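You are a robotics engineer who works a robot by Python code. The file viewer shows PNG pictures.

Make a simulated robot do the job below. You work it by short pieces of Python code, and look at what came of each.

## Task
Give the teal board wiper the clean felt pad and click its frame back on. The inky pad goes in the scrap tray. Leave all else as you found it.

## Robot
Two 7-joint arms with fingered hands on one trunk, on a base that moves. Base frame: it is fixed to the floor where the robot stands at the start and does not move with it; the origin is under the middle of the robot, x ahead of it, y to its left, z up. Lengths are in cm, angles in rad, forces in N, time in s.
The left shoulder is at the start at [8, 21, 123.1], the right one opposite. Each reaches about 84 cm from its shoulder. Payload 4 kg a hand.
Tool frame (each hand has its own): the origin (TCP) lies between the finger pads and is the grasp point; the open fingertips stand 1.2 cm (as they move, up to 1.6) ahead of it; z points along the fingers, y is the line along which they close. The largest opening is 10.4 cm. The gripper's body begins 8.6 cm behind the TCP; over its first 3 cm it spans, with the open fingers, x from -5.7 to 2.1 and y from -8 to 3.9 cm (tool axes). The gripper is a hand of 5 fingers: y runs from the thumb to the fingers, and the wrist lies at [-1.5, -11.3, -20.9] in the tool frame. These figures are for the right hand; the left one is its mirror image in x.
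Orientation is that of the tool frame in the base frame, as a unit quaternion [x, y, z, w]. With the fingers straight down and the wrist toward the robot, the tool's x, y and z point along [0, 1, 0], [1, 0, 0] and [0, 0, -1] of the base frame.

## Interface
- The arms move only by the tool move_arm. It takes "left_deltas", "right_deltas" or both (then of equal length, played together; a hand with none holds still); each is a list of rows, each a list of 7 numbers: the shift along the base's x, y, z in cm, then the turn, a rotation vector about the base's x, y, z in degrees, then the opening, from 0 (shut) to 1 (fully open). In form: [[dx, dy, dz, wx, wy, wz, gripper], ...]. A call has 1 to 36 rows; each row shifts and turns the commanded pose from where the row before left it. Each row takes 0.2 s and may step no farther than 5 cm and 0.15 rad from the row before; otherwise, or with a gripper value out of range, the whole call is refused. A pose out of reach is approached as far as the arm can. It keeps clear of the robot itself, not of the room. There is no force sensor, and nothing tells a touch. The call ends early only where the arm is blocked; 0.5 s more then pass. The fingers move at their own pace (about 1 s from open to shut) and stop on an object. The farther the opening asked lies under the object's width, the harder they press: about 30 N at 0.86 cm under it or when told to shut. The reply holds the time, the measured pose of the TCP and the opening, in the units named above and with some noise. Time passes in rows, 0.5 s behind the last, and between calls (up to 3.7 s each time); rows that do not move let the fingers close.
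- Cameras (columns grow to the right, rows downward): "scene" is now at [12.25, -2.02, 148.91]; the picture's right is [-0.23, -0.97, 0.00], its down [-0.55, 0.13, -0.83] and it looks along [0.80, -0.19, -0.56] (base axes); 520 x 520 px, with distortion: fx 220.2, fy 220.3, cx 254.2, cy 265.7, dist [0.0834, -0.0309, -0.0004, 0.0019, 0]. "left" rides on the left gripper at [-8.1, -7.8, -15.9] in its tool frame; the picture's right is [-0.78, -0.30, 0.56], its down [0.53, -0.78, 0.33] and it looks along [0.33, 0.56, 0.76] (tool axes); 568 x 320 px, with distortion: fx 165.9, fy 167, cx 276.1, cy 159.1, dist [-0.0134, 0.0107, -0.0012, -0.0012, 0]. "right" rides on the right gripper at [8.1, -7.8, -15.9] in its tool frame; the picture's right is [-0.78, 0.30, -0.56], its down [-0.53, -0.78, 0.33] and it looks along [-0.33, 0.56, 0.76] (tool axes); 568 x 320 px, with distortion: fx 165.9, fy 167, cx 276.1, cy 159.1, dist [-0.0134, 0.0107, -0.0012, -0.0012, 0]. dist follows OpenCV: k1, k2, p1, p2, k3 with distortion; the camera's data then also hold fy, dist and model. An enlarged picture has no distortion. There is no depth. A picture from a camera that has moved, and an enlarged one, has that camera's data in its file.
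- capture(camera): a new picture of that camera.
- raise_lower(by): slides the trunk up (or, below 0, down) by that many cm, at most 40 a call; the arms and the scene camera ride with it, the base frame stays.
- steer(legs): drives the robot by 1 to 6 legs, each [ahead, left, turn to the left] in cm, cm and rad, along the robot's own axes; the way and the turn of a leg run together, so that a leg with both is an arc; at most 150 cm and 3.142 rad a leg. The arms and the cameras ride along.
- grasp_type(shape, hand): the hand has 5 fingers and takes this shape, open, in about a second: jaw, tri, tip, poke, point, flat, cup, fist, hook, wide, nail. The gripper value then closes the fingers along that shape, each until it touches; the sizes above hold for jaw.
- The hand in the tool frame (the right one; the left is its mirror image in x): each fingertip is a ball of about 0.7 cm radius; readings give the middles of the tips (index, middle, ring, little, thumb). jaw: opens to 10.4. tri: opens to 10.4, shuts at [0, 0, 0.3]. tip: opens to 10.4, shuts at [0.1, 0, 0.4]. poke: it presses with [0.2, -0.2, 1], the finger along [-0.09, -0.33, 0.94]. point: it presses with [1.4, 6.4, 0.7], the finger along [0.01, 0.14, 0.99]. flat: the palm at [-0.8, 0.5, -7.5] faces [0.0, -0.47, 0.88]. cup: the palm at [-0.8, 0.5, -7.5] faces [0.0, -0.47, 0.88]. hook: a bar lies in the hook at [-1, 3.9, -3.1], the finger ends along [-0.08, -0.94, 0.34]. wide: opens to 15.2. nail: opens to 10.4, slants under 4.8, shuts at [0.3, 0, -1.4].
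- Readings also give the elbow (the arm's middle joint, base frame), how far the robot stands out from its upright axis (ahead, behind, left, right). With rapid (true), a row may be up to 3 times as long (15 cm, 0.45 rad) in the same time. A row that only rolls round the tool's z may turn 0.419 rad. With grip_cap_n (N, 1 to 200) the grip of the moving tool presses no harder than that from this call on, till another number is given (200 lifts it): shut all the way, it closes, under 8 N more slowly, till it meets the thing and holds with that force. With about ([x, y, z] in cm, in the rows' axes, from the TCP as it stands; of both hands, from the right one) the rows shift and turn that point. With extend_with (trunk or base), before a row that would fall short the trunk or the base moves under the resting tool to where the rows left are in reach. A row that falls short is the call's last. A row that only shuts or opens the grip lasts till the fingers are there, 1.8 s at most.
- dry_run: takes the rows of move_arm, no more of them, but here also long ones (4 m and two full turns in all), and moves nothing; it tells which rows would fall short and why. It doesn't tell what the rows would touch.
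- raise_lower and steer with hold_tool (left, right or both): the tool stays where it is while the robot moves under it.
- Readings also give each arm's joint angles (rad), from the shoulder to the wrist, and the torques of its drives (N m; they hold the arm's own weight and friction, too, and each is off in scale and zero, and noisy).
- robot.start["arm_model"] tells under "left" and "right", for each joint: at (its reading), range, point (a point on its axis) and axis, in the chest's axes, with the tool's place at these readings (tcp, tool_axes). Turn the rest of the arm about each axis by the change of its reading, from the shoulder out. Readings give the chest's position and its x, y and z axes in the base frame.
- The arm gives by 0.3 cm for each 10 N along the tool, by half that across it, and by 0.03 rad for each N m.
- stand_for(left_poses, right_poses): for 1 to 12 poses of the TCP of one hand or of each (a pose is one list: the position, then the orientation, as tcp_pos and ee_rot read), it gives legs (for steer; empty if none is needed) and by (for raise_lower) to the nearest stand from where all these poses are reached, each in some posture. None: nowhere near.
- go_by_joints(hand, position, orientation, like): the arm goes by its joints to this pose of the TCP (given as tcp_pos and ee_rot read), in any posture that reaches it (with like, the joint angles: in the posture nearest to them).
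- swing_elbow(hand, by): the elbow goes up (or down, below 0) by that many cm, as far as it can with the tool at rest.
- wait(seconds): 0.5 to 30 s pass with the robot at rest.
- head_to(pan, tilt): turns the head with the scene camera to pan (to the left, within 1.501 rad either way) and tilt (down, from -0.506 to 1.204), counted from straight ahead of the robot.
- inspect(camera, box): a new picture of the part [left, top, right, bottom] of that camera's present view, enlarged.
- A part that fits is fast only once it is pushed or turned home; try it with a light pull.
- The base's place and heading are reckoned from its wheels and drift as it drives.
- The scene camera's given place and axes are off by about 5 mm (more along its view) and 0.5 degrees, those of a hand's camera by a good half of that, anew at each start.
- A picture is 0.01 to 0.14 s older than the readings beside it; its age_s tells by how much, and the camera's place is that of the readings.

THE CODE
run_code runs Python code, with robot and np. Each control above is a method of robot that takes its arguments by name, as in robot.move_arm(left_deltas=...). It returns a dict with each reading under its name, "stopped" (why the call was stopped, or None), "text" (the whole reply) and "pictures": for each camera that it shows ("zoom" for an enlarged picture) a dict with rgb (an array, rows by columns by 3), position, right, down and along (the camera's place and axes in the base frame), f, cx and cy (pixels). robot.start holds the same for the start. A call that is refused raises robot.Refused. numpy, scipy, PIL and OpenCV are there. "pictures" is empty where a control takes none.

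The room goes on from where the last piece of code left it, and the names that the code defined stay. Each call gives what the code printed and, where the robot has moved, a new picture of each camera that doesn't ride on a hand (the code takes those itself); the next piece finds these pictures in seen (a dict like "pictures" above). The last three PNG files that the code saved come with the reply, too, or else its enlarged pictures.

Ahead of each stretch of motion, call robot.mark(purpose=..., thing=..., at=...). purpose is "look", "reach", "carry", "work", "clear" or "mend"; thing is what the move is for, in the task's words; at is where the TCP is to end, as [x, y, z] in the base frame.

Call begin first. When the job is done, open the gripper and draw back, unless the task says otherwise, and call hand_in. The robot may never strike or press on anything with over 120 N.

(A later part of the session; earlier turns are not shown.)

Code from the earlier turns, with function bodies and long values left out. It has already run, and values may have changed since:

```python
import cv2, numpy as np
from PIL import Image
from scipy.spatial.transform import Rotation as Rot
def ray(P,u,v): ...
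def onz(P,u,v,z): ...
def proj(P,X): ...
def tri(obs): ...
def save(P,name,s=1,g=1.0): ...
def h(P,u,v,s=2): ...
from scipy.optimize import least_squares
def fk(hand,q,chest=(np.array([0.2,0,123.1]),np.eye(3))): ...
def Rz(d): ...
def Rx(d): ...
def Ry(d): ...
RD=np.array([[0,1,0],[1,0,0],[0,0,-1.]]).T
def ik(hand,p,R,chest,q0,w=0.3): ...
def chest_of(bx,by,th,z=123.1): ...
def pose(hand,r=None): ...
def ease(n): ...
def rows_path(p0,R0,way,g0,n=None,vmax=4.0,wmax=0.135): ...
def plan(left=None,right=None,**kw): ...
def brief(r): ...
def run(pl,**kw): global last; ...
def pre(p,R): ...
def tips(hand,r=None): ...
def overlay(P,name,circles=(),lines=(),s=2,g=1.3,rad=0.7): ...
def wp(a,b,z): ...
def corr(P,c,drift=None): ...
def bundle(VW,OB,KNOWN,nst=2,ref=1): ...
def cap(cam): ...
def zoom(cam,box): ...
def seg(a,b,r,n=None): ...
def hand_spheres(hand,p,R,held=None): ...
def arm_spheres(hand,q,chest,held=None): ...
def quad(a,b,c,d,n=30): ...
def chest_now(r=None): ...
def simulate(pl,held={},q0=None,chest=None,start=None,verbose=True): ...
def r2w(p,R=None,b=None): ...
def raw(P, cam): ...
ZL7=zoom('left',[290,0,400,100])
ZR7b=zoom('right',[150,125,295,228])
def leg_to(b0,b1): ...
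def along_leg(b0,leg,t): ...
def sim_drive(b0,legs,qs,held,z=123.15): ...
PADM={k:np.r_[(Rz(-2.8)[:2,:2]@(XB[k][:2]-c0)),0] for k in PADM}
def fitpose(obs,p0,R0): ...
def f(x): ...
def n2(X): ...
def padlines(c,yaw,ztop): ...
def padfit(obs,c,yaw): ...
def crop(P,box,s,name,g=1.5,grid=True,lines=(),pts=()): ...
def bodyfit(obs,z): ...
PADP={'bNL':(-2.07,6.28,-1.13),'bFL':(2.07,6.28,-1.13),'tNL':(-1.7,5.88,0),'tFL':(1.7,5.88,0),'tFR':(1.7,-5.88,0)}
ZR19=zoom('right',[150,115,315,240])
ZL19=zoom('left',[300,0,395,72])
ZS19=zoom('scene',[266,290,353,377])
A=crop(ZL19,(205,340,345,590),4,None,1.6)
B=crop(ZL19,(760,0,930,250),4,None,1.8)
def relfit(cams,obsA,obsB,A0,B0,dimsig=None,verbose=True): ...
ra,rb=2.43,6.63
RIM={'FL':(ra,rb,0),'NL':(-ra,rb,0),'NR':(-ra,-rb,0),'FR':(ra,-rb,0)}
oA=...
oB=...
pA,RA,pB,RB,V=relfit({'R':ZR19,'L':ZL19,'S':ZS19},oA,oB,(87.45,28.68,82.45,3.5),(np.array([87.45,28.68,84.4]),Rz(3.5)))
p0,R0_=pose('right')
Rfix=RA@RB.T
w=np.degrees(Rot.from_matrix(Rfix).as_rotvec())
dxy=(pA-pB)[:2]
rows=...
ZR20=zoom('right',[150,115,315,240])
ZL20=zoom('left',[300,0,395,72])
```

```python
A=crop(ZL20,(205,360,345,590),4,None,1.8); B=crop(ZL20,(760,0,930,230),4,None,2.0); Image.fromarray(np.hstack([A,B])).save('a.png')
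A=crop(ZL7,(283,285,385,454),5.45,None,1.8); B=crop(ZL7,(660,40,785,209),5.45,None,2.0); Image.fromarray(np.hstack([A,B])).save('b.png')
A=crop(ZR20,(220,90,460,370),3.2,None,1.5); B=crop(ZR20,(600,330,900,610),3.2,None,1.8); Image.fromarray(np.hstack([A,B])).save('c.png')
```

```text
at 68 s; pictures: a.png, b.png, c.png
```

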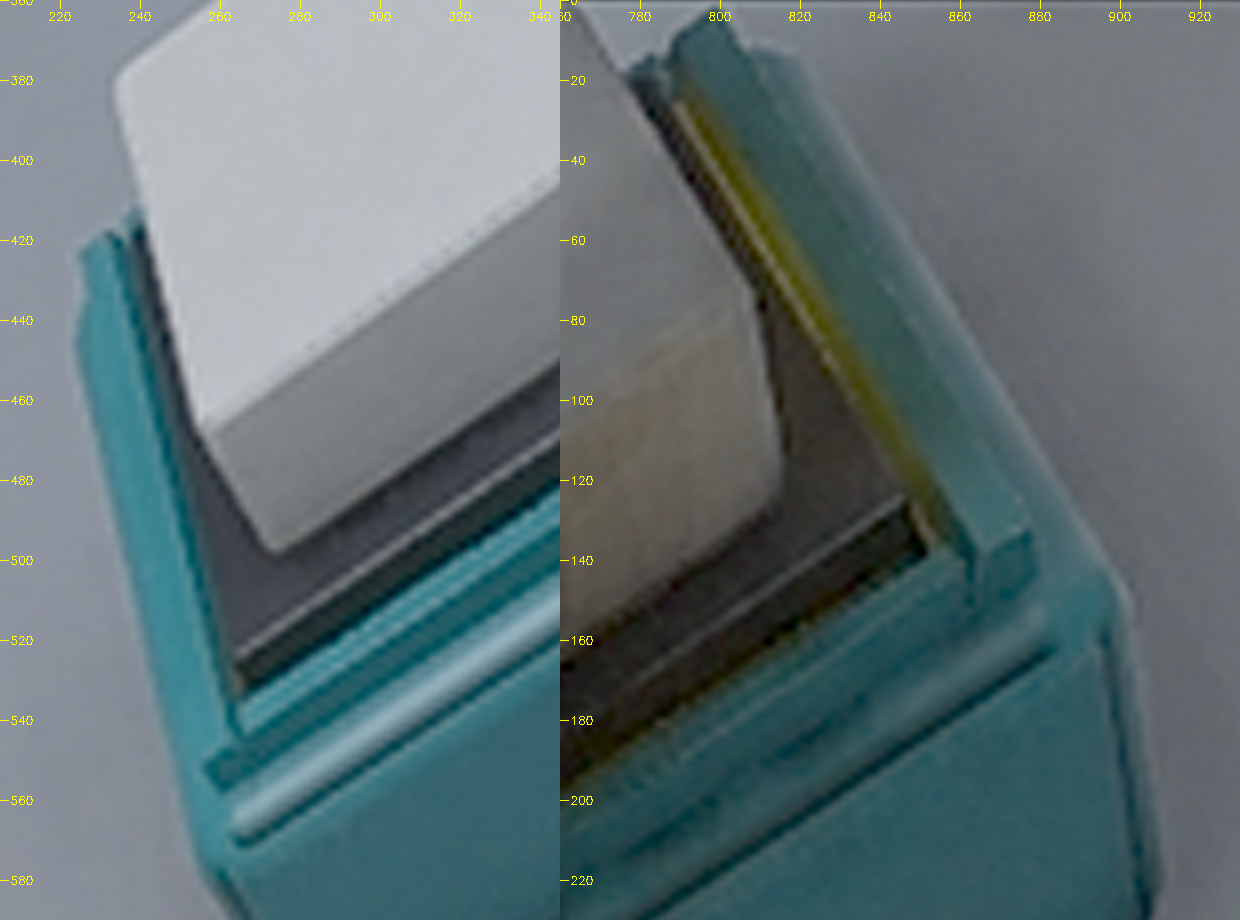

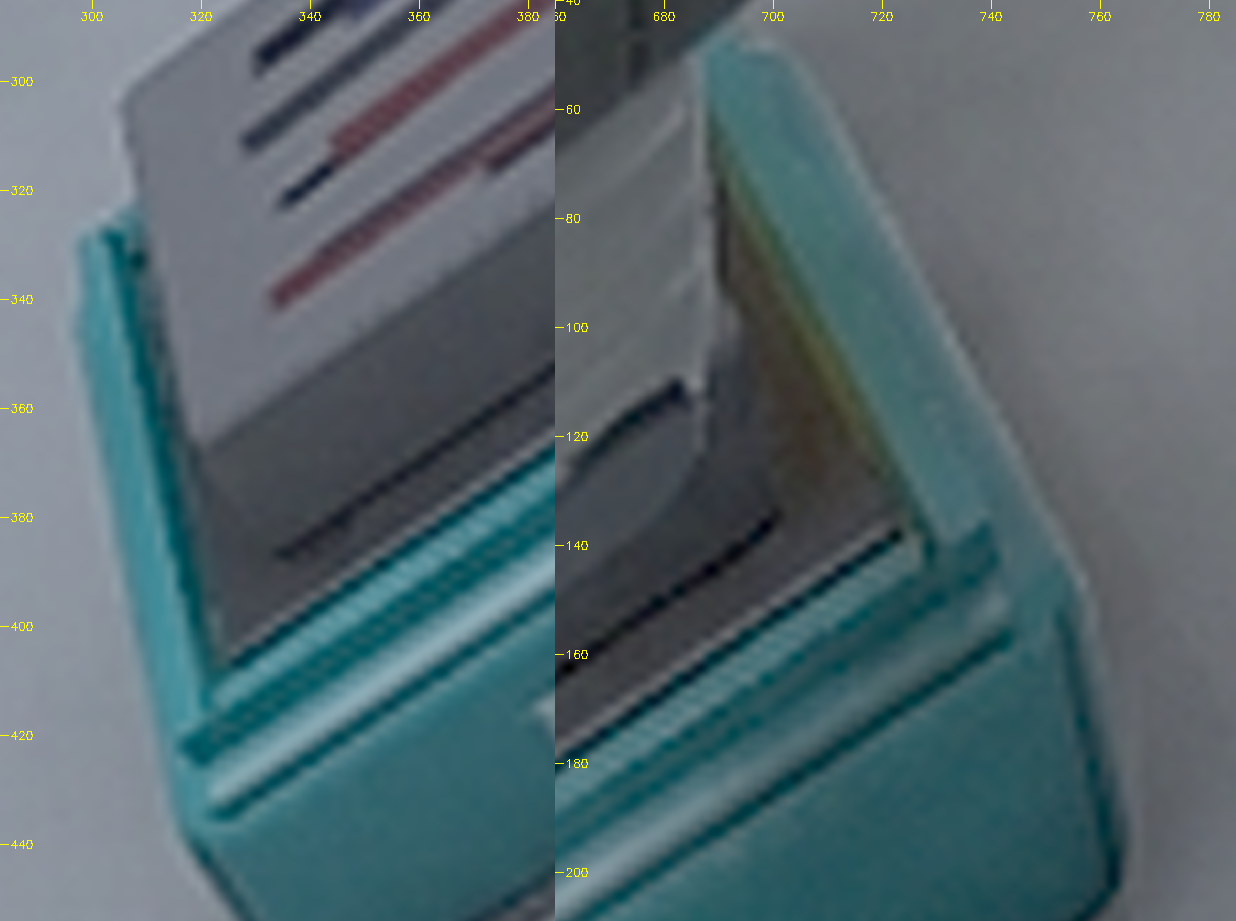

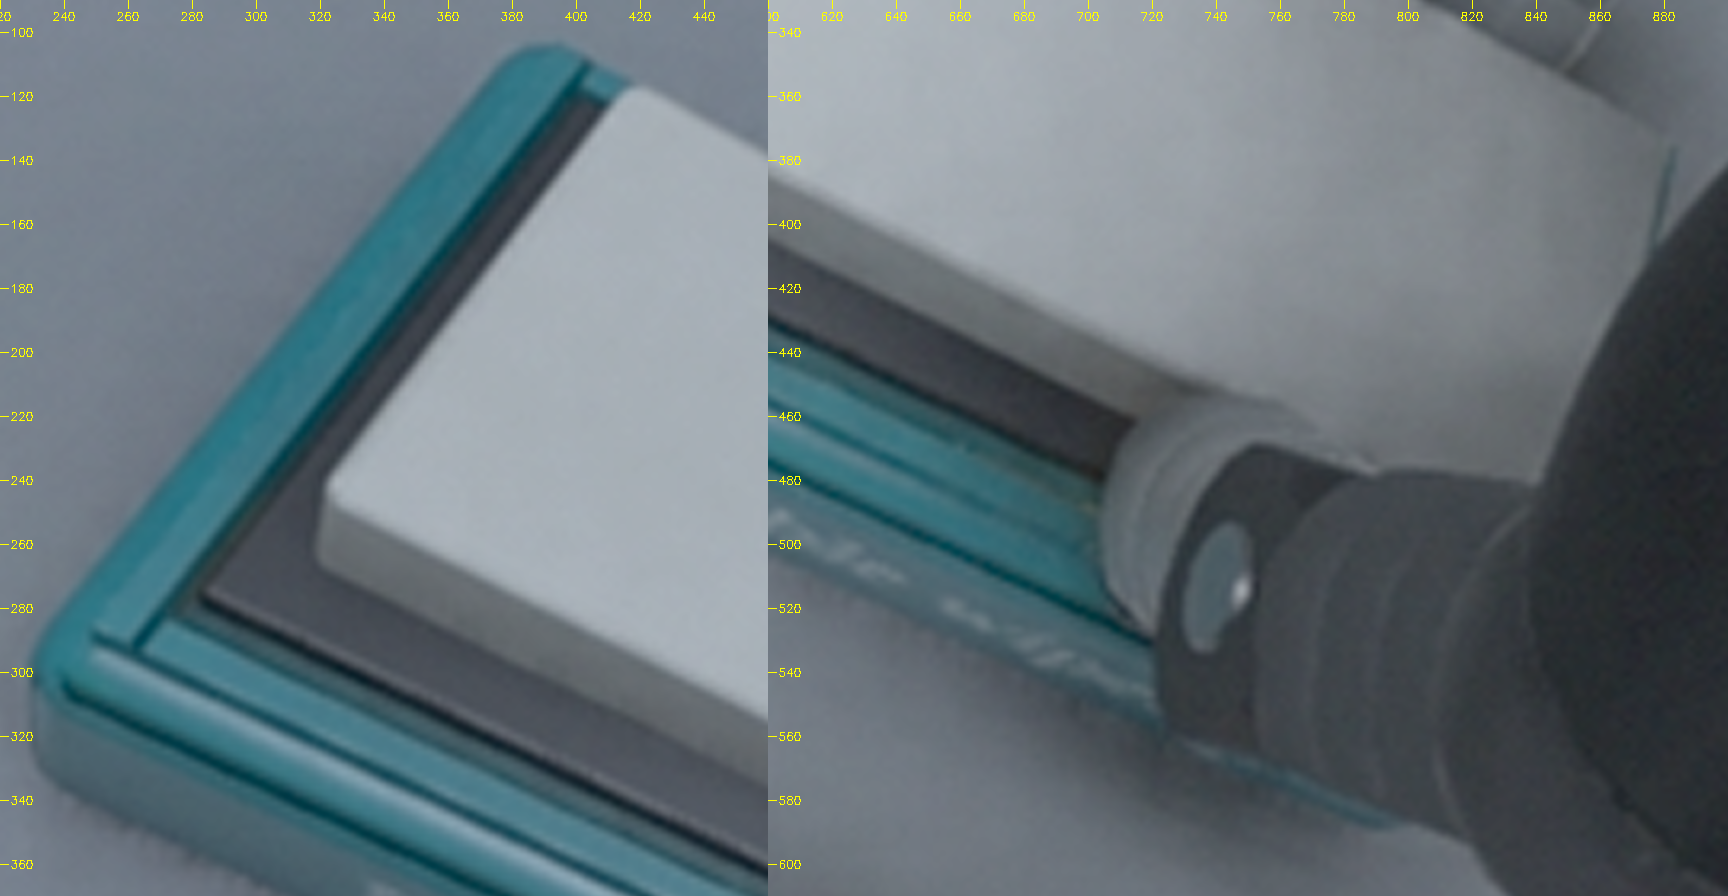

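```python
oA=[('R',RIM['NL'],(249,286.5)),('R',(RIM['NL'],RIM['NR']),(380,347.5)),('R',(RIM['NL'],RIM['NR']),(600,453)),('R',(RIM['NL'],RIM['NR']),(660,482)),
    ('L',RIM['FL'],(224.5,422)),('L',RIM['NL'],(255.5,551)),('L',RIM['NR'],(878,131.5)),('L',RIM['FR'],(800,1))]
oB=[('R',PADP['bNL'],(283,275.5)),('R',PADP['bFL'],(404,119)),('R',(PADP['bNL'],PADP['bNR']),(460,359)),('R',(PADP['bNL'],PADP['bNR']),(700,475.5)),
    ('R',PADP['tNL'],(320,244)),('R',PADP['tFL'],(418,115)),('R',PADP['tFR'],(882,375)),
    ('L',PADP['bNL'],(263,524)),('L',PADP['bNR'],(847,122)),('L',PADP['tFL'],(232,380)),('L',PADP['tNL'],(255,468)),('L',PADP['tNR'],(808,72))]
_=relfit({'R':ZR20,'L':ZL20},oA,oB,(87.38,28.64,82.45,3.6),(np.array([87.45,28.68,83.7]),Rz(3.5)))
print('reference, inky pad seated')
oA=[('R',RIM['NL'],(193,264)),('R',(RIM['NL'],RIM['NR']),(330,333.5)),
    ('L',RIM['FL'],(297.5,329)),('L',RIM['NL'],(316,421.5)),('L',RIM['NR'],(740,135))]
oB=[('R',PADP['bNL'],(233,257)),('R',PADP['bFL'],(373,87)),('R',(PADP['bNL'],PADP['bNR']),(390,336.5)),('R',PADP['tNL'],(272,225)),('R',PADP['tFL'],(389,86)),
    ('R',PADM['m1'],(801,489)),('R',PADM['m2'],(873,387)),('R',PADM['m5'],(331,220)),('R',PADM['m6'],(415,138)),
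    ('L',PADP['bNL'],(323,407)),('L',PADP['bNR'],(723,135)),('L',PADP['tFL'],(304,303)),('L',PADP['tNL'],(320,367)),('L',PADM['m5'],(333,340)),('L',PADM['m6'],(330,296))]
_=relfit({'R':ZR7b,'L':ZL7},oA,oB,(87.7,29.16,82.45,2),(np.array([87.7,29.16,83.6]),Rz(2)))
```

```text
resA [[1.0, -0.5], [-0.7], [-0.6], [-0.4], [0.8, 0.6], [-0.2, -1.1], [-0.9, -0.6], [-0.4, 0.5]]
resB [[0.2, -2.0], [-1.3, 1.2], [-0.3], [-0.3], [-0.5, 0.4], [1.0, -0.3], [0.5, -1.8], [-0.3, 0.6], [0.7, -0.3], [0.7, -0.6], [-0.9, 0.3], [0.6, 0.5]]
A [87.39 28.69 82.45] 3.56 B [87.47 28.7  83.75] rel [0.08 0.01 1.3 ] rel euler ZXY [ 0.02 -0.32  0.52]
reference, inky pad seated
resA [[0.1, 0.0], [-0.1], [0.1, 0.5], [-0.1, -0.7], [-0.1, 0.1]]
resB [[-0.8, -1.2], [2.7, 0.4], [-0.4], [-2.2, 1.7], [1.0, -1.9], [0.9, 0.1], [-1.5, -1.4], [0.1, 0.2], [0.3, 1.1], [0.9, -1.9], [0.3, -0.0], [-0.1, -0.5], [-2.8, -0.8], [-0.2, 2.0], [0.8, 1.7]]
A [87.63 29.18 82.46] 2.13 B [87.71 29.14 83.58] rel [ 0.07 -0.04  1.12] rel euler ZXY [0.14 0.26 0.44]
at 68 s; pictures: none, as the robot has not moved
```

```python
robot.mark(purpose="work", thing="clean felt pad", at=[87.65,25.05,83.55])
rows=[[-0.02,-0.01,0.2,0,0,0,0],[-0.07,-0.05,0.02,0,0,0,0],[0,0,-0.2,0,0,0,0],[0,0,-0.15,0,0,0,0]]
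r=run(dict(right_deltas=rows))
ZR21=zoom('right',[150,115,315,240]); ZL21=zoom('left',[300,0,395,72])
A=crop(ZL21,(205,360,345,590),4,None,1.8); B=crop(ZL21,(760,0,930,230),4,None,2.0); Image.fromarray(np.hstack([A,B])).save('a.png')
A=crop(ZR21,(220,90,460,370),3.2,None,1.5); B=crop(ZR21,(600,330,900,610),3.2,None,1.8); Image.fromarray(np.hstack([A,B])).save('b.png')
```

```text
t 68.8 stopped None
left [56.24, 38.08, 92.01] [0.566, 0.824, 0.02, -0.03] w 4.33 elbow [26.26, 20.47, 94.49] 
   q [0.031, -0.232, 0.265, 2.4, 0.169, -1.531, -0.25] 
   tau [-0.12, 1.76, 0.12, 5.06, 0.02, 1.06, 0.07] 
   tips [[-0.99, 2.97, 0.33], [0.89, 3.06, 0.41], [2.45, -0.43, -6.54], [3.7, -0.48, -7.13], [0.04, -3.55, 0.25]]
right [87.49, 25.17, 83.78] [0.689, 0.723, 0.045, -0.023] w 3.02 elbow [61.22, -4.59, 97.49] 
   q [-0.384, 0.609, -0.304, 1.141, -0.351, -1.279, 1.052] 
   tau [-0.1, 8.25, -0.33, 2.25, -0.37, 0.08, -0.01] 
   tips [[0.81, 2.04, 0.43], [-0.85, 2.23, 0.33], [-2.49, -0.41, -6.64], [-3.68, -0.6, -7.01], [0.04, -2.32, 0.23]]
base [34.21, 1.65, 0.369] chest [34.29, 2.02, 123.07] [63.7, 27.0, 31.5, 29.3]
at 69 s; pictures: scene, a.png, b.png
```

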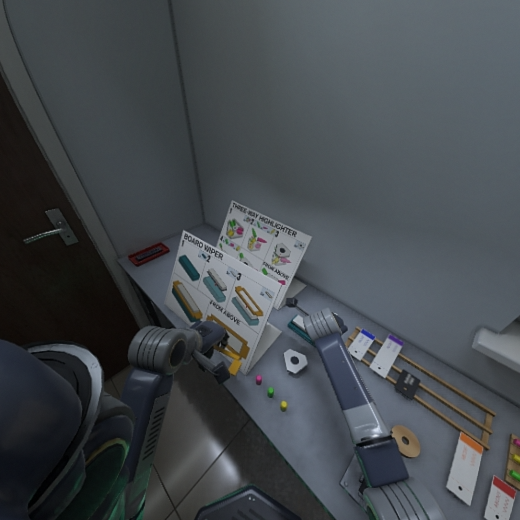

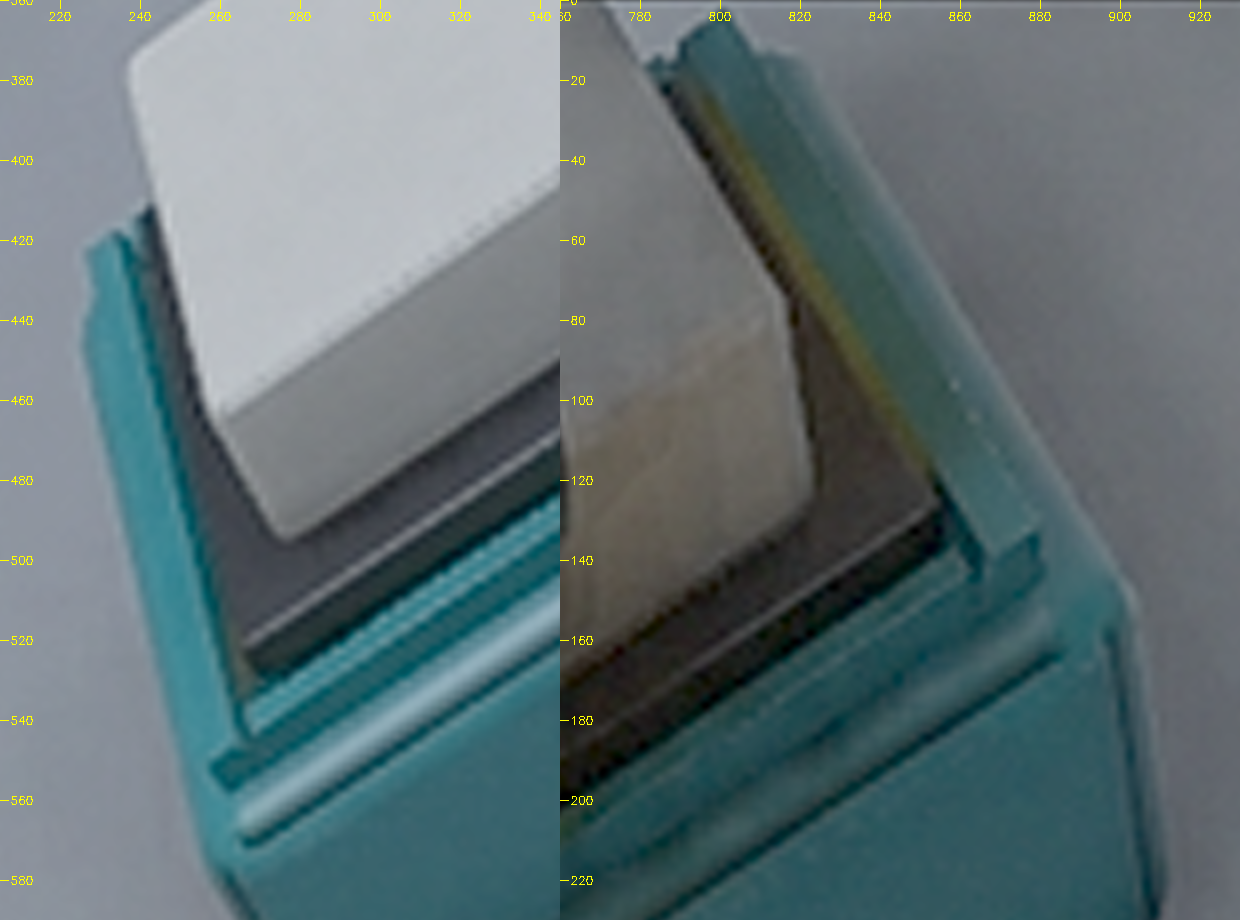

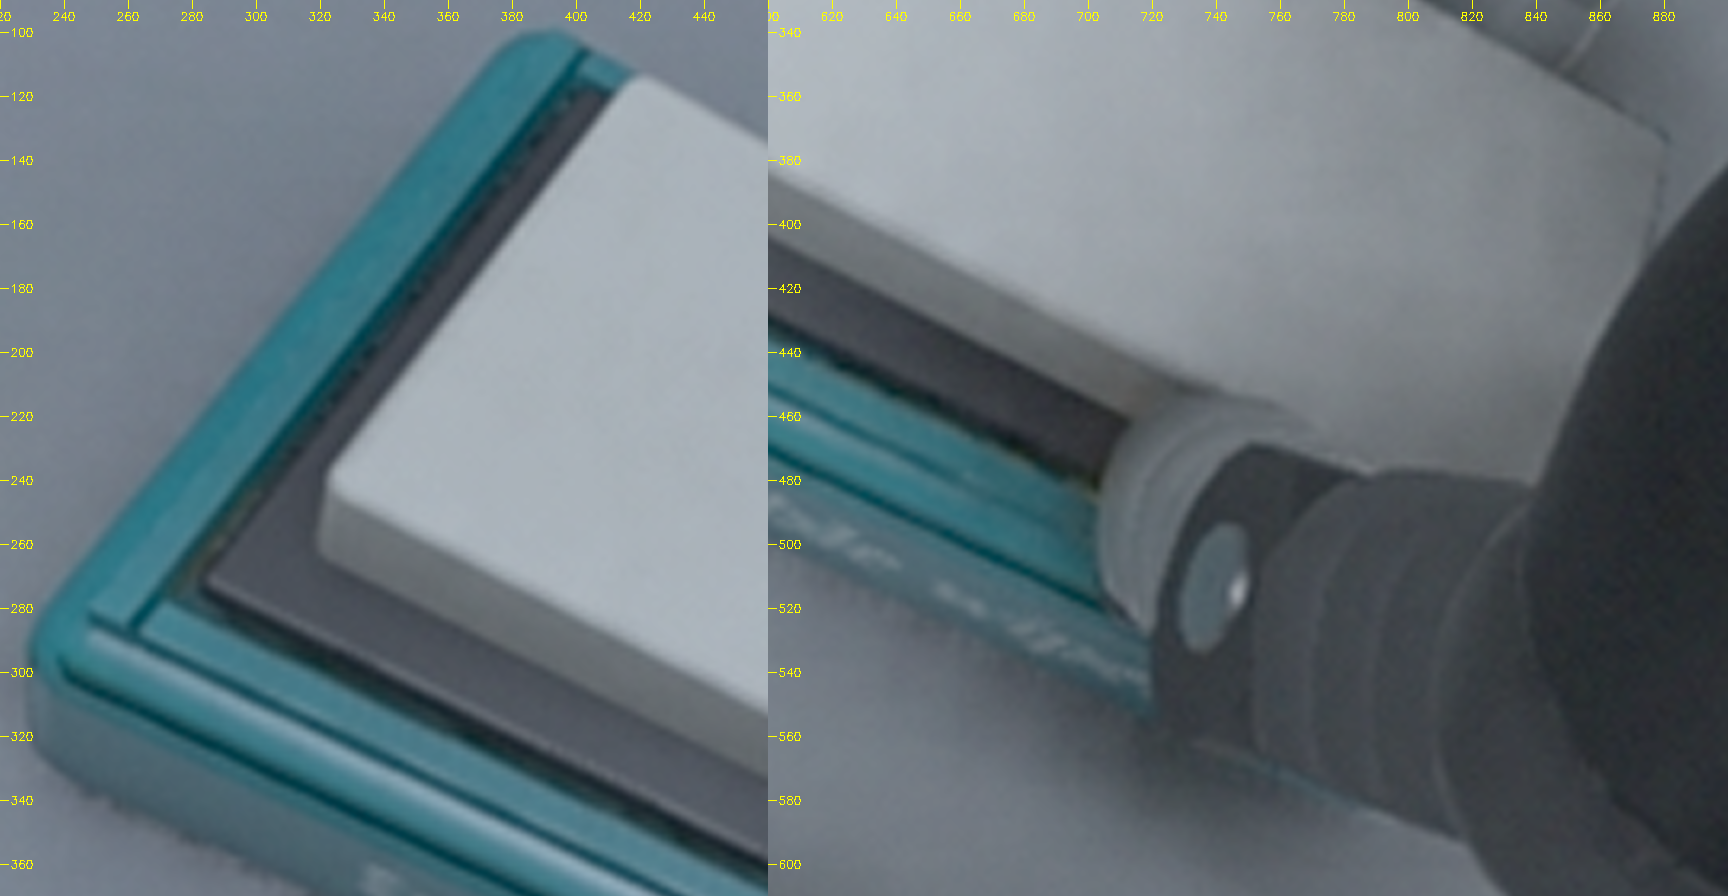

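```python
robot.mark(purpose="clear", thing="clean felt pad", at=[87.5,24.9,85.2])
rows=[[0.03,0,0.33,0,0,0,0],[0,0,0,0,0,0,0.46],[0,0,0.6,0,0,0,0.46],[0,-0.2,0.8,0,0,0,0.46]]
r=run(dict(right_deltas=rows))
ZR22=zoom('right',[150,115,315,240]); ZL22=zoom('left',[300,0,395,72])
A=crop(ZL22,(205,360,345,590),4,None,1.8); B=crop(ZL22,(760,0,930,230),4,None,2.0); Image.fromarray(np.hstack([A,B])).save('a.png')
save(ZR22,'b.png',2,1.5)
```

```text
t 71.4 stopped None
left [56.17, 38.26, 92.02] [0.566, 0.824, 0.02, -0.03] w 4.33 elbow [26.26, 20.47, 94.49] 
   q [0.031, -0.232, 0.265, 2.402, 0.169, -1.531, -0.25] 
   tau [-0.16, 1.75, 0.18, 5.35, 0.07, 0.95, 0.06] 
   tips [[-0.99, 2.97, 0.33], [0.89, 3.06, 0.41], [2.45, -0.43, -6.54], [3.7, -0.48, -7.13], [0.04, -3.55, 0.25]]
right [87.63, 24.81, 84.97] [0.689, 0.723, 0.044, -0.023] w 4.87 elbow [61.03, -4.55, 97.69] 
   q [-0.38, 0.613, -0.3, 1.183, -0.346, -1.321, 1.03] 
   tau [-0.61, 11.79, -0.66, 4.8, -0.81, 0.35, 0.18] 
   tips [[0.9, 3.13, 0.41], [-0.87, 2.99, 0.47], [-2.56, -0.69, -5.55], [-3.75, -0.83, -6.17], [-0.04, -3.23, 0.27]]
base [34.21, 1.65, 0.369] chest [34.47, 2.09, 123.14] [64.1, 27.0, 31.5, 29.3]
at 71 s; pictures: scene, a.png, b.png
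```

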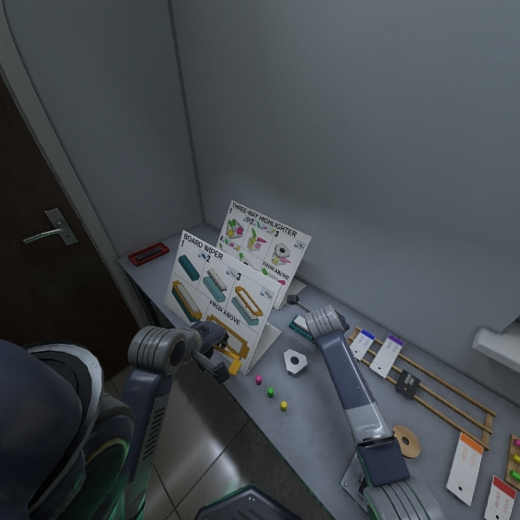

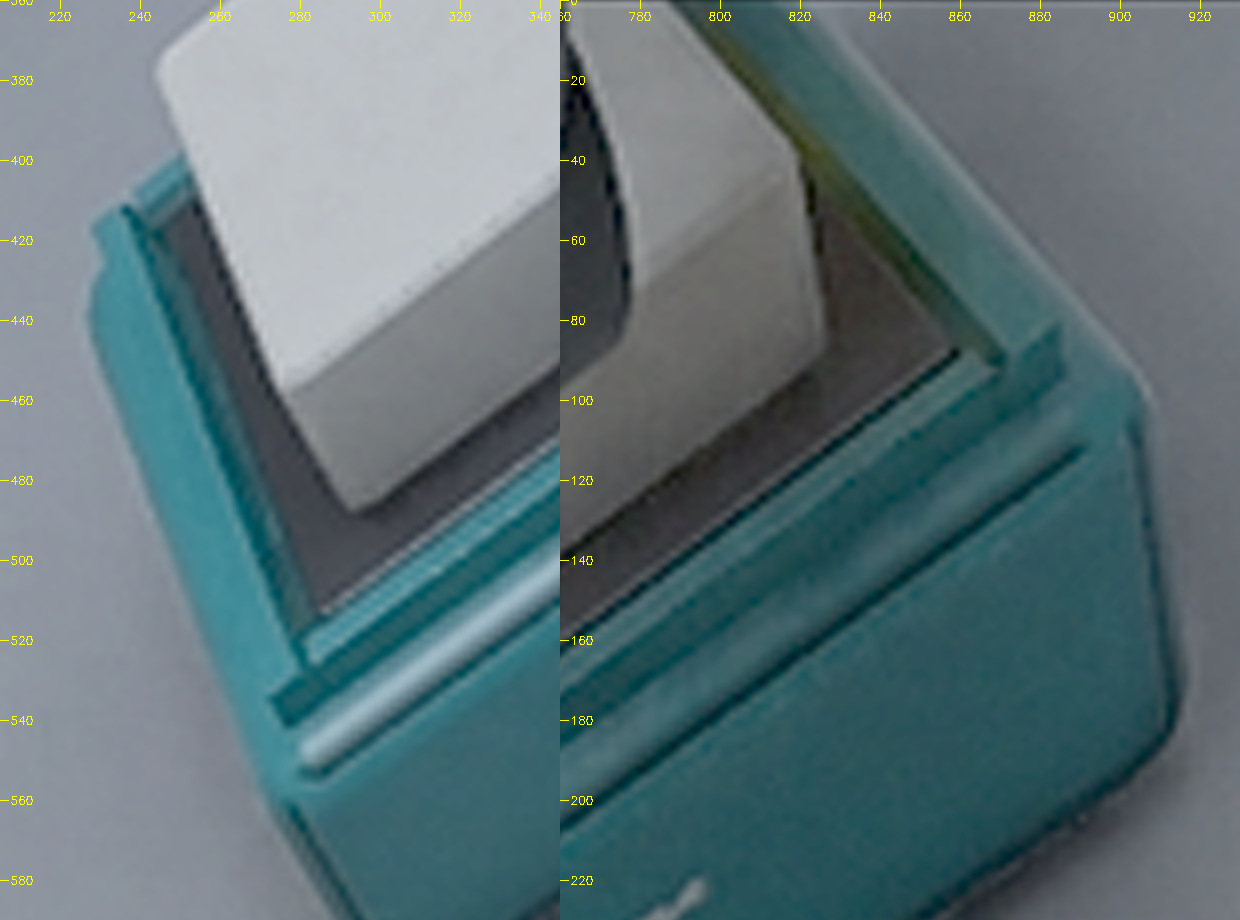

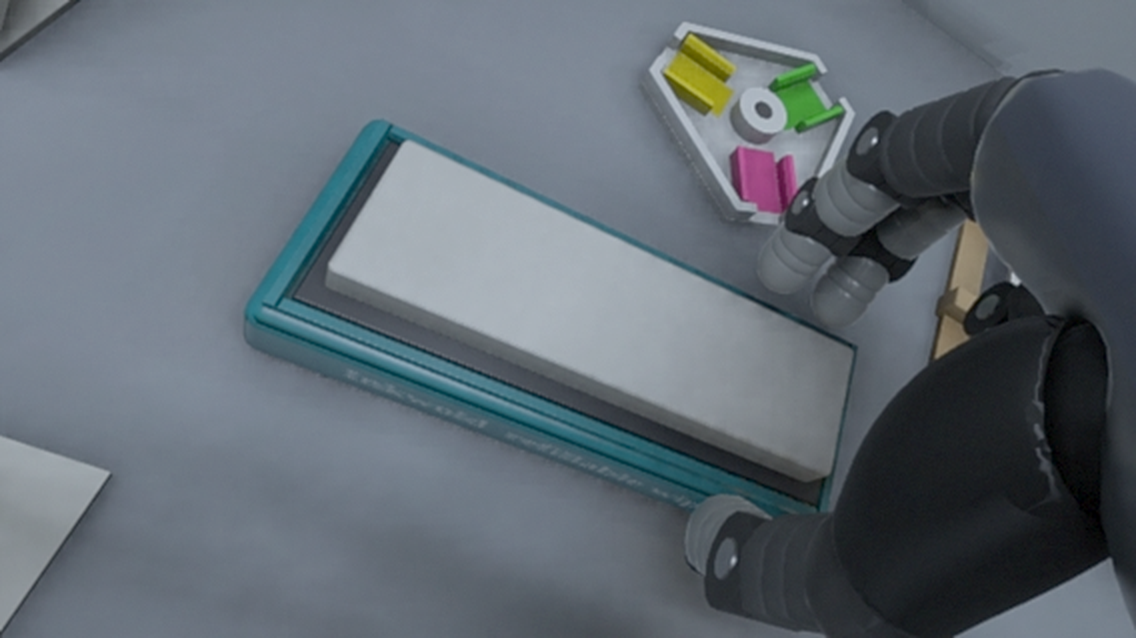

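```python
ZF=zoom('left',[225,130,352,245]); save(ZF,'a.png',2,1.4)
A=crop(ZF,(560,20,880,330),3,None,1.4); B=crop(ZF,(220,440,440,638),4.7,None,1.4); Image.fromarray(np.hstack([A[:925],B[:925]])).save('b.png')
oA=[('R',RIM['NL'],(262,301)),('R',RIM['FR'],(858,347)),('L',RIM['FL'],(227,416)),('L',RIM['NL'],(272,535)),('L',RIM['NR'],(884,81))]
oB=[('R',PADP['bNL'],(294,296)),('R',PADP['bFL'],(392,142)),('R',PADP['tNL'],(326,265)),('R',PADP['tFL'],(406,138)),('R',PADP['tFR'],(854,350)),
    ('L',PADP['bNL'],(283,516)),('L',PADP['bNR'],(860,86)),('L',PADP['tFL'],(243,376)),('L',PADP['tNL'],(276,459)),('L',PADP['tNR'],(819,38))]
pA,RA,pB,RB,V=relfit({'R':ZR22,'L':ZL22},oA,oB,(87.9,28.6,82.45,8),(np.array([87.9,28.6,83.6]),Rz(8)))
```

```text
resA [[0.2, 0.5], [-0.4, 0.1], [0.3, 0.2], [-0.5, -0.9], [-0.3, 0.2]]
resB [[-1.0, -1.5], [-0.7, -0.0], [0.2, 1.5], [1.6, -0.4], [0.2, -0.3], [1.0, -0.3], [-0.5, -0.3], [0.3, 0.7], [-1.4, 0.1], [1.1, 0.2]]
A [88.05 28.5  82.46] 7.91 B [88.05 28.46 83.54] rel [-0.   -0.04  1.08] rel euler ZXY [-0.3  -0.42  0.38]
at 71 s; pictures: a.png, b.png
```

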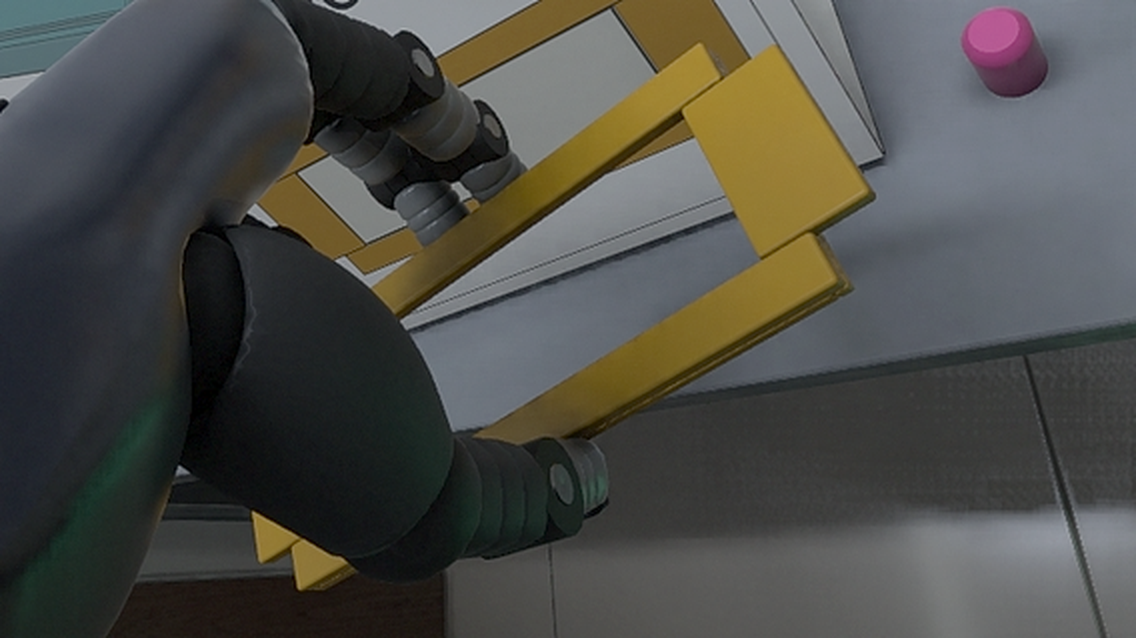

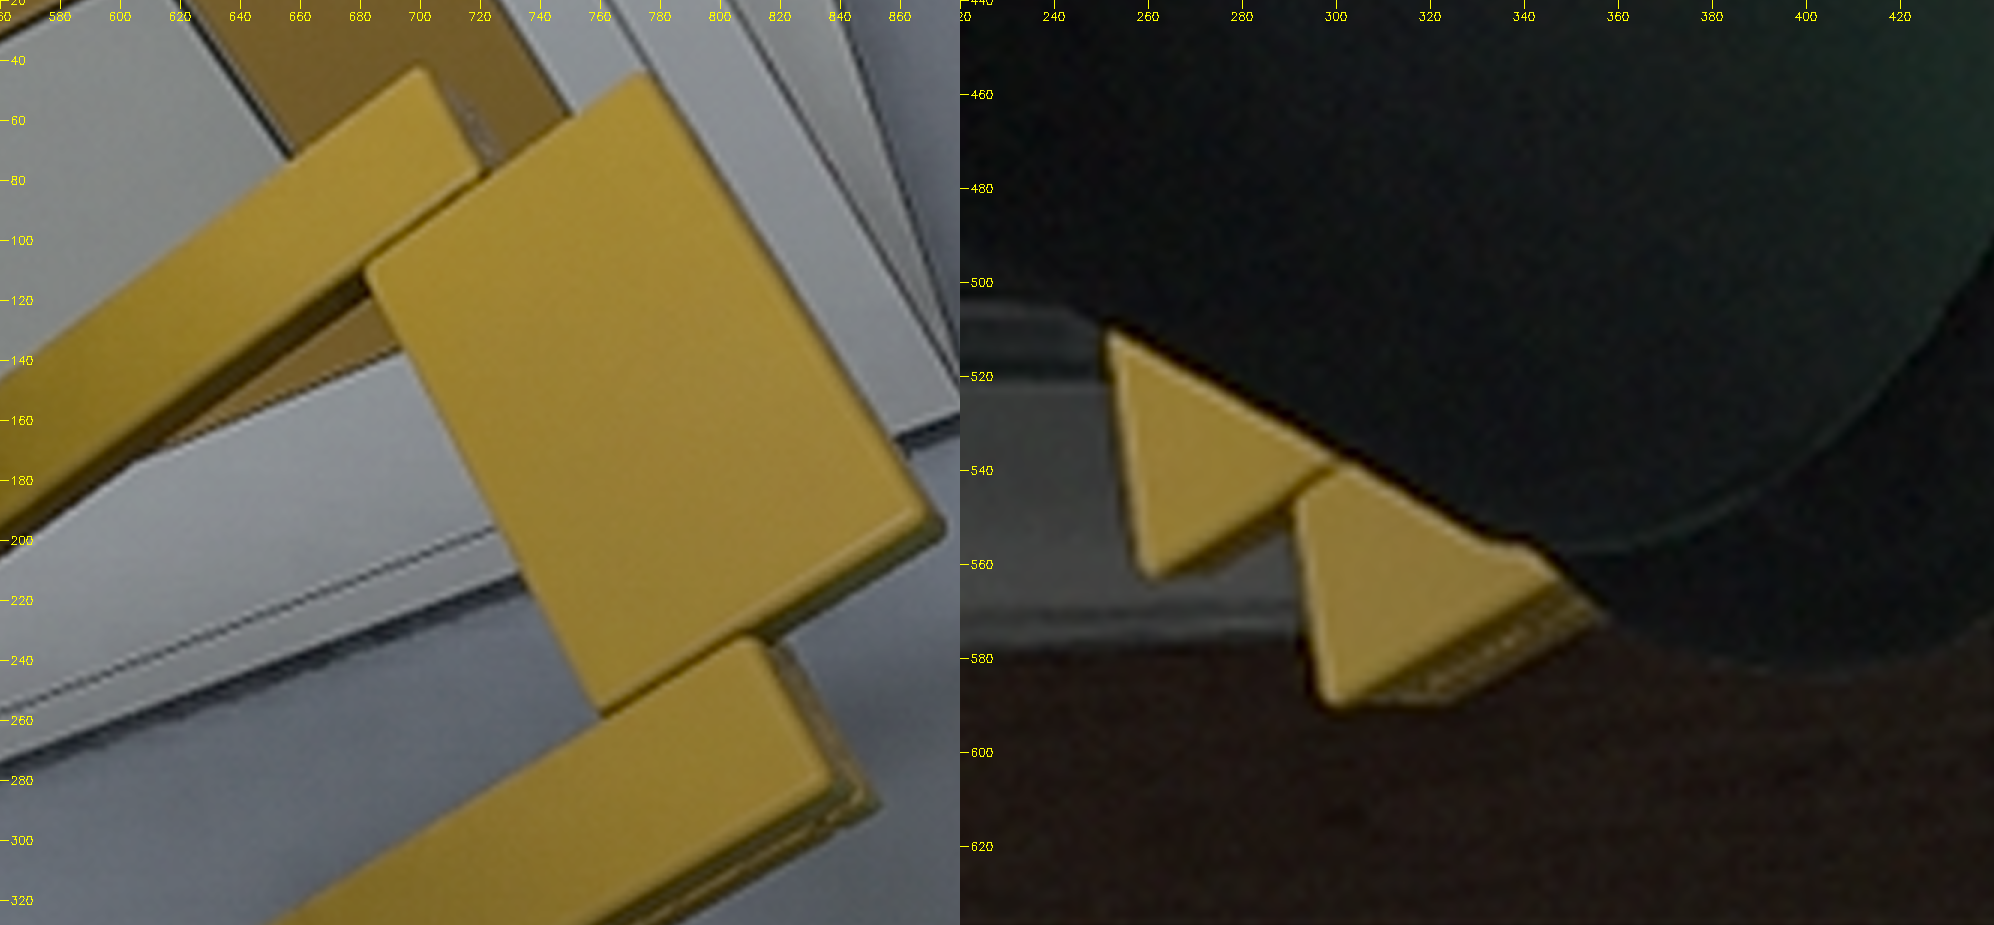

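```python
def FR_model(w=1.78,l=5.95,t=8.19,W=2.765,L=6.97,sk=0.75):
    return {'railFR':(W,-L,0),'railNR':(-W,-L,0),'railNL':(-W,L,0),'railFL':(W,L,0),'tabRF':(w,-t,0),'tabRN':(-w,-t,0),'tabLN':(-w,t,0),'tabLF':(w,t,0),
      'winFR':(w,-l,0),'winNR':(-w,-l,0),'winFL':(w,l,0),'winNL':(-w,l,0),'inNR':(-w,-L,0),'inNL':(-w,L,0),'inFR':(w,-L,0),'skNR':(-W,-L,-sk),'skNL':(-W,L,-sk),'skFR':(W,-L,-sk)}
fo={'railFR':(701,41),'tabRF':(773,42),'tabRN':(868,191),'winFR':(681,108),'winNR':(760,258),'railNR':(837,280),'inNR':(811,231),'skNR':(855,288),'tabLN':(258,564),'railNL':(296,591),'inNL':(290,545),'inFR':(722,76),'skNL':(324,591)}
pl_,Rl_=pose('left')
def f(x):
    M=FR_model(x[6],x[7],x[8],2.765,6.97,x[9]); R=Rot.from_rotvec(x[3:6]).as_matrix()@Rz(21)
    return np.concatenate([(proj(ZF,x[:3]+R@np.array(M[k]))[0]+.5)*2-.5-uv for k,uv in fo.items()])
s=least_squares(f,np.r_[pl_,0,0,0,1.78,5.95,8.19,.75]); print(s.x,s.fun.round(1))
FM=FR_model(s.x[6],s.x[7],s.x[8],2.765,6.97,s.x[9])
pF=s.x[:3]; RF=Rot.from_rotvec(s.x[3:6]).as_matrix()@Rz(21)
pFt=Rl_.T@(pF-pl_); RFt=Rl_.T@RF
print('frame in tool',pFt, Rot.from_matrix(RD@RFt).as_euler('ZXY',degrees=True))
print('tips in frame',(tips('left')-pF)@RF)
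def Lpose(pf,Rf):
    R=Rf@RFt.T; return pf-R@pFt,R
for tilt in (0,3,6):
    p,R=Lpose(np.array([88.05,28.5,84.6]),Rz(7.9)@Rx(tilt)); print(tilt,p,'wrist',p+R@[1.5,-11.3,-20.9],Rot.from_matrix(R@RD.T).as_euler('ZXY',degrees=True))
```

```text
[55.91 38.5  92.47 -0.03  0.01 -0.01  1.76  5.99  8.11  0.81] [ 0.1 -0.3 -0.1 -0.7  0.8  1.3 -0.1 -0.5  0.2  0.6  0.8 -0.8 -2.1 -2.1
  0.2  0.8  0.9  0.5  0.1  0.1 -0.6  0.9  0.3  1.7 -0.4 -1.4]
frame in tool [ 0.35 -0.15 -0.43] [-0.62 -5.39  1.05]
tips in frame [[ 3.15 -1.23 -0.82]
 [ 3.22  0.65 -0.72]
 [-0.42  1.51  6.28]
 [-0.49  2.7   6.98]
 [-3.38 -0.28 -0.77]]
0 [88.25 28.22 84.15] wrist [ 76.75  26.03 104.87] [ 8.62  5.37 -1.12]
3 [88.25 28.24 84.13] wrist [ 76.89  24.98 104.8 ] [ 8.63  8.37 -1.15]
6 [88.25 28.27 84.12] wrist [ 77.04  23.93 104.67] [ 8.63 11.37 -1.19]
at 71 s; pictures: none, as the robot has not moved
```

```python
pHF,RHF=Lpose(np.array([88.05,28.47,84.6]),Rz(7.7))
pr_,Rr_=pose('right')
Rpark=(np.array([88,1,91.]),Rz(42)@Rx(5)@RD)
rrows=rows_path(pr_,Rr_,[(pr_+[0,-3,2.2],Rr_,0.46),([87.5,10,90.5],Rz(22)@Rx(5)@RD,0.46),(*Rpark,0.46)],0.46,n=11)
lrows=rows_path(*pose('left'),[([57.8,28,93.5],Rz(15)@Rx(6)@RD,.35),([66,20,94],Rz(10)@Rx(7)@RD,.35),([79.5,21,92.5],RHF,.35),(pHF+[-0.6,-1.0,4],RHF,.35),(pHF,RHF,.35)],.35)
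n=len(lrows)+2
lrows=[[0,0,0,0,0,0,.35]]*2+lrows
rrows=rrows+[[0,0,0,0,0,0,0.46]]*(n-len(rrows))
pl=dict(left_deltas=lrows,right_deltas=rrows); d=robot.dry_run(**pl)['text']; print(n,d); st=simulate(pl,{'left':'frame'})
```

```text
19 every row is in reach
left fingertips at the last pose, as now bent (base frame): [[91.4, 27.7, 83.8], [91.2, 29.5, 83.9], [87.5, 29.9, 90.9], [87.2, 31.0, 91.6], [84.9, 27.7, 83.8]]
right fingertips at the last pose, as now bent (base frame): [[89.7, 3.8, 90.7], [90.9, 2.5, 90.6], [89.5, -1.6, 96.3], [90.3, -2.6, 96.9], [85.7, -1.1, 90.7]]
('left', 'sheet1') (np.float64(3.9), 18, array([ 77.,  26., 105.]))
('left', 'sheet2') (np.float64(4.2), 18, array([89., 37., 85.]))
('left', 'strut') (np.float64(6.4), 18, array([85., 37., 84.]))
('left', 'desk') (np.float64(1.8), 18, array([87., 20., 83.]))
('left', 'wallF') (np.float64(11.8), 18, array([94., 28., 87.]))
('right', 'sheet1') (np.float64(3.2), 0, array([ 78.,  30., 103.]))
('right', 'strut') (np.float64(8.9), 0, array([ 78.,  30., 103.]))
('right', 'desk') (np.float64(4.5), 0, array([83., 24., 85.]))
hands (np.float64(5.6), 12, array([ 72.,  10., 108.]), array([ 77.,   1., 108.]))
left q [-0.23  0.55 -0.17  1.25 -0.1  -1.14  0.16] elbow [47.83 26.76 96.52]
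right q [ 0.26  0.35 -0.07  1.77  0.41 -1.58 -0.4 ] elbow [ 57.75 -13.93  94.33]
at 71 s; pictures: scene
```

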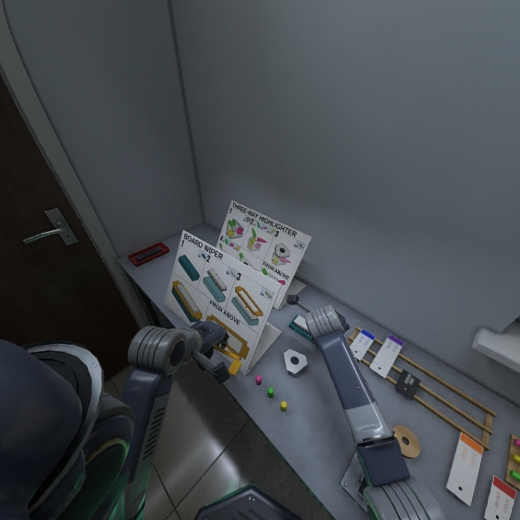

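```python
pHF,RHF=Lpose(np.array([88.05,28.47,85.2]),Rz(7.7))
lrows=rows_path(*pose('left'),[([57.8,28,93.5],Rz(15)@Rx(6)@RD,.35),([66,20,94],Rz(10)@Rx(7)@RD,.35),([79.5,21,92.5],RHF,.35),(pHF+[-0.6,-1.0,3.6],RHF,.35),(pHF,RHF,.35)],.35)
n=len(lrows)+2; lrows=[[0,0,0,0,0,0,.35]]*2+lrows
rrows=rrows[:11]+[[0,0,0,0,0,0,0.46]]*(n-11)
robot.mark(purpose="carry", thing="frame of the teal board wiper", at=[float(v) for v in pHF-[0,0,2.3]])
r=run(dict(left_deltas=lrows,right_deltas=rrows))
ZL23=zoom('left',[225,130,365,250]); save(ZL23,'a.png',2,1.4)
R23=cap('right'); u=proj(R23,[88,28,83.5])[0]; print(u)
ZR23=zoom('right',[int(u[0]-55),int(u[1]-35),int(u[0]+55),int(u[1]+35)]); save(ZR23,'b.png',2,1.5)
ZS23=zoom('scene',[275,290,362,377]); save(ZS23,'c.png',2,1.5)
```

```text
t 76.2 stopped None
left [88.38, 28.15, 84.81] [0.655, 0.754, 0.037, -0.029] w 4.3 elbow [47.92, 27.02, 96.68] 
   q [-0.209, 0.552, -0.192, 1.272, -0.089, -1.169, 0.155] 
   tau [0.13, 12.15, 0.72, 6.48, -0.16, 0.86, 0.0] 
   tips [[-0.94, 2.82, 0.43], [0.85, 3.04, 0.34], [2.45, -0.43, -6.54], [3.7, -0.48, -7.13], [-0.09, -3.5, 0.27]]
right [88.02, 1.03, 91.15] [0.406, 0.913, 0.02, -0.041] w 4.87 elbow [57.76, -13.97, 94.46] 
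   q [0.255, 0.349, -0.068, 1.784, 0.41, -1.583, -0.398] 
   tau [-0.63, 8.14, -0.77, 4.28, 0.33, 0.59, 0.09] 
   tips [[0.9, 3.13, 0.41], [-0.87, 2.99, 0.47], [-2.56, -0.69, -5.55], [-3.75, -0.83, -6.17], [-0.04, -3.23, 0.27]]
base [34.21, 1.65, 0.369] chest [34.53, 1.96, 123.14] [66.5, 27.0, 28.6, 32.4]
[192.54  59.25]
at 76 s; pictures: scene, a.png, b.png, c.png
```

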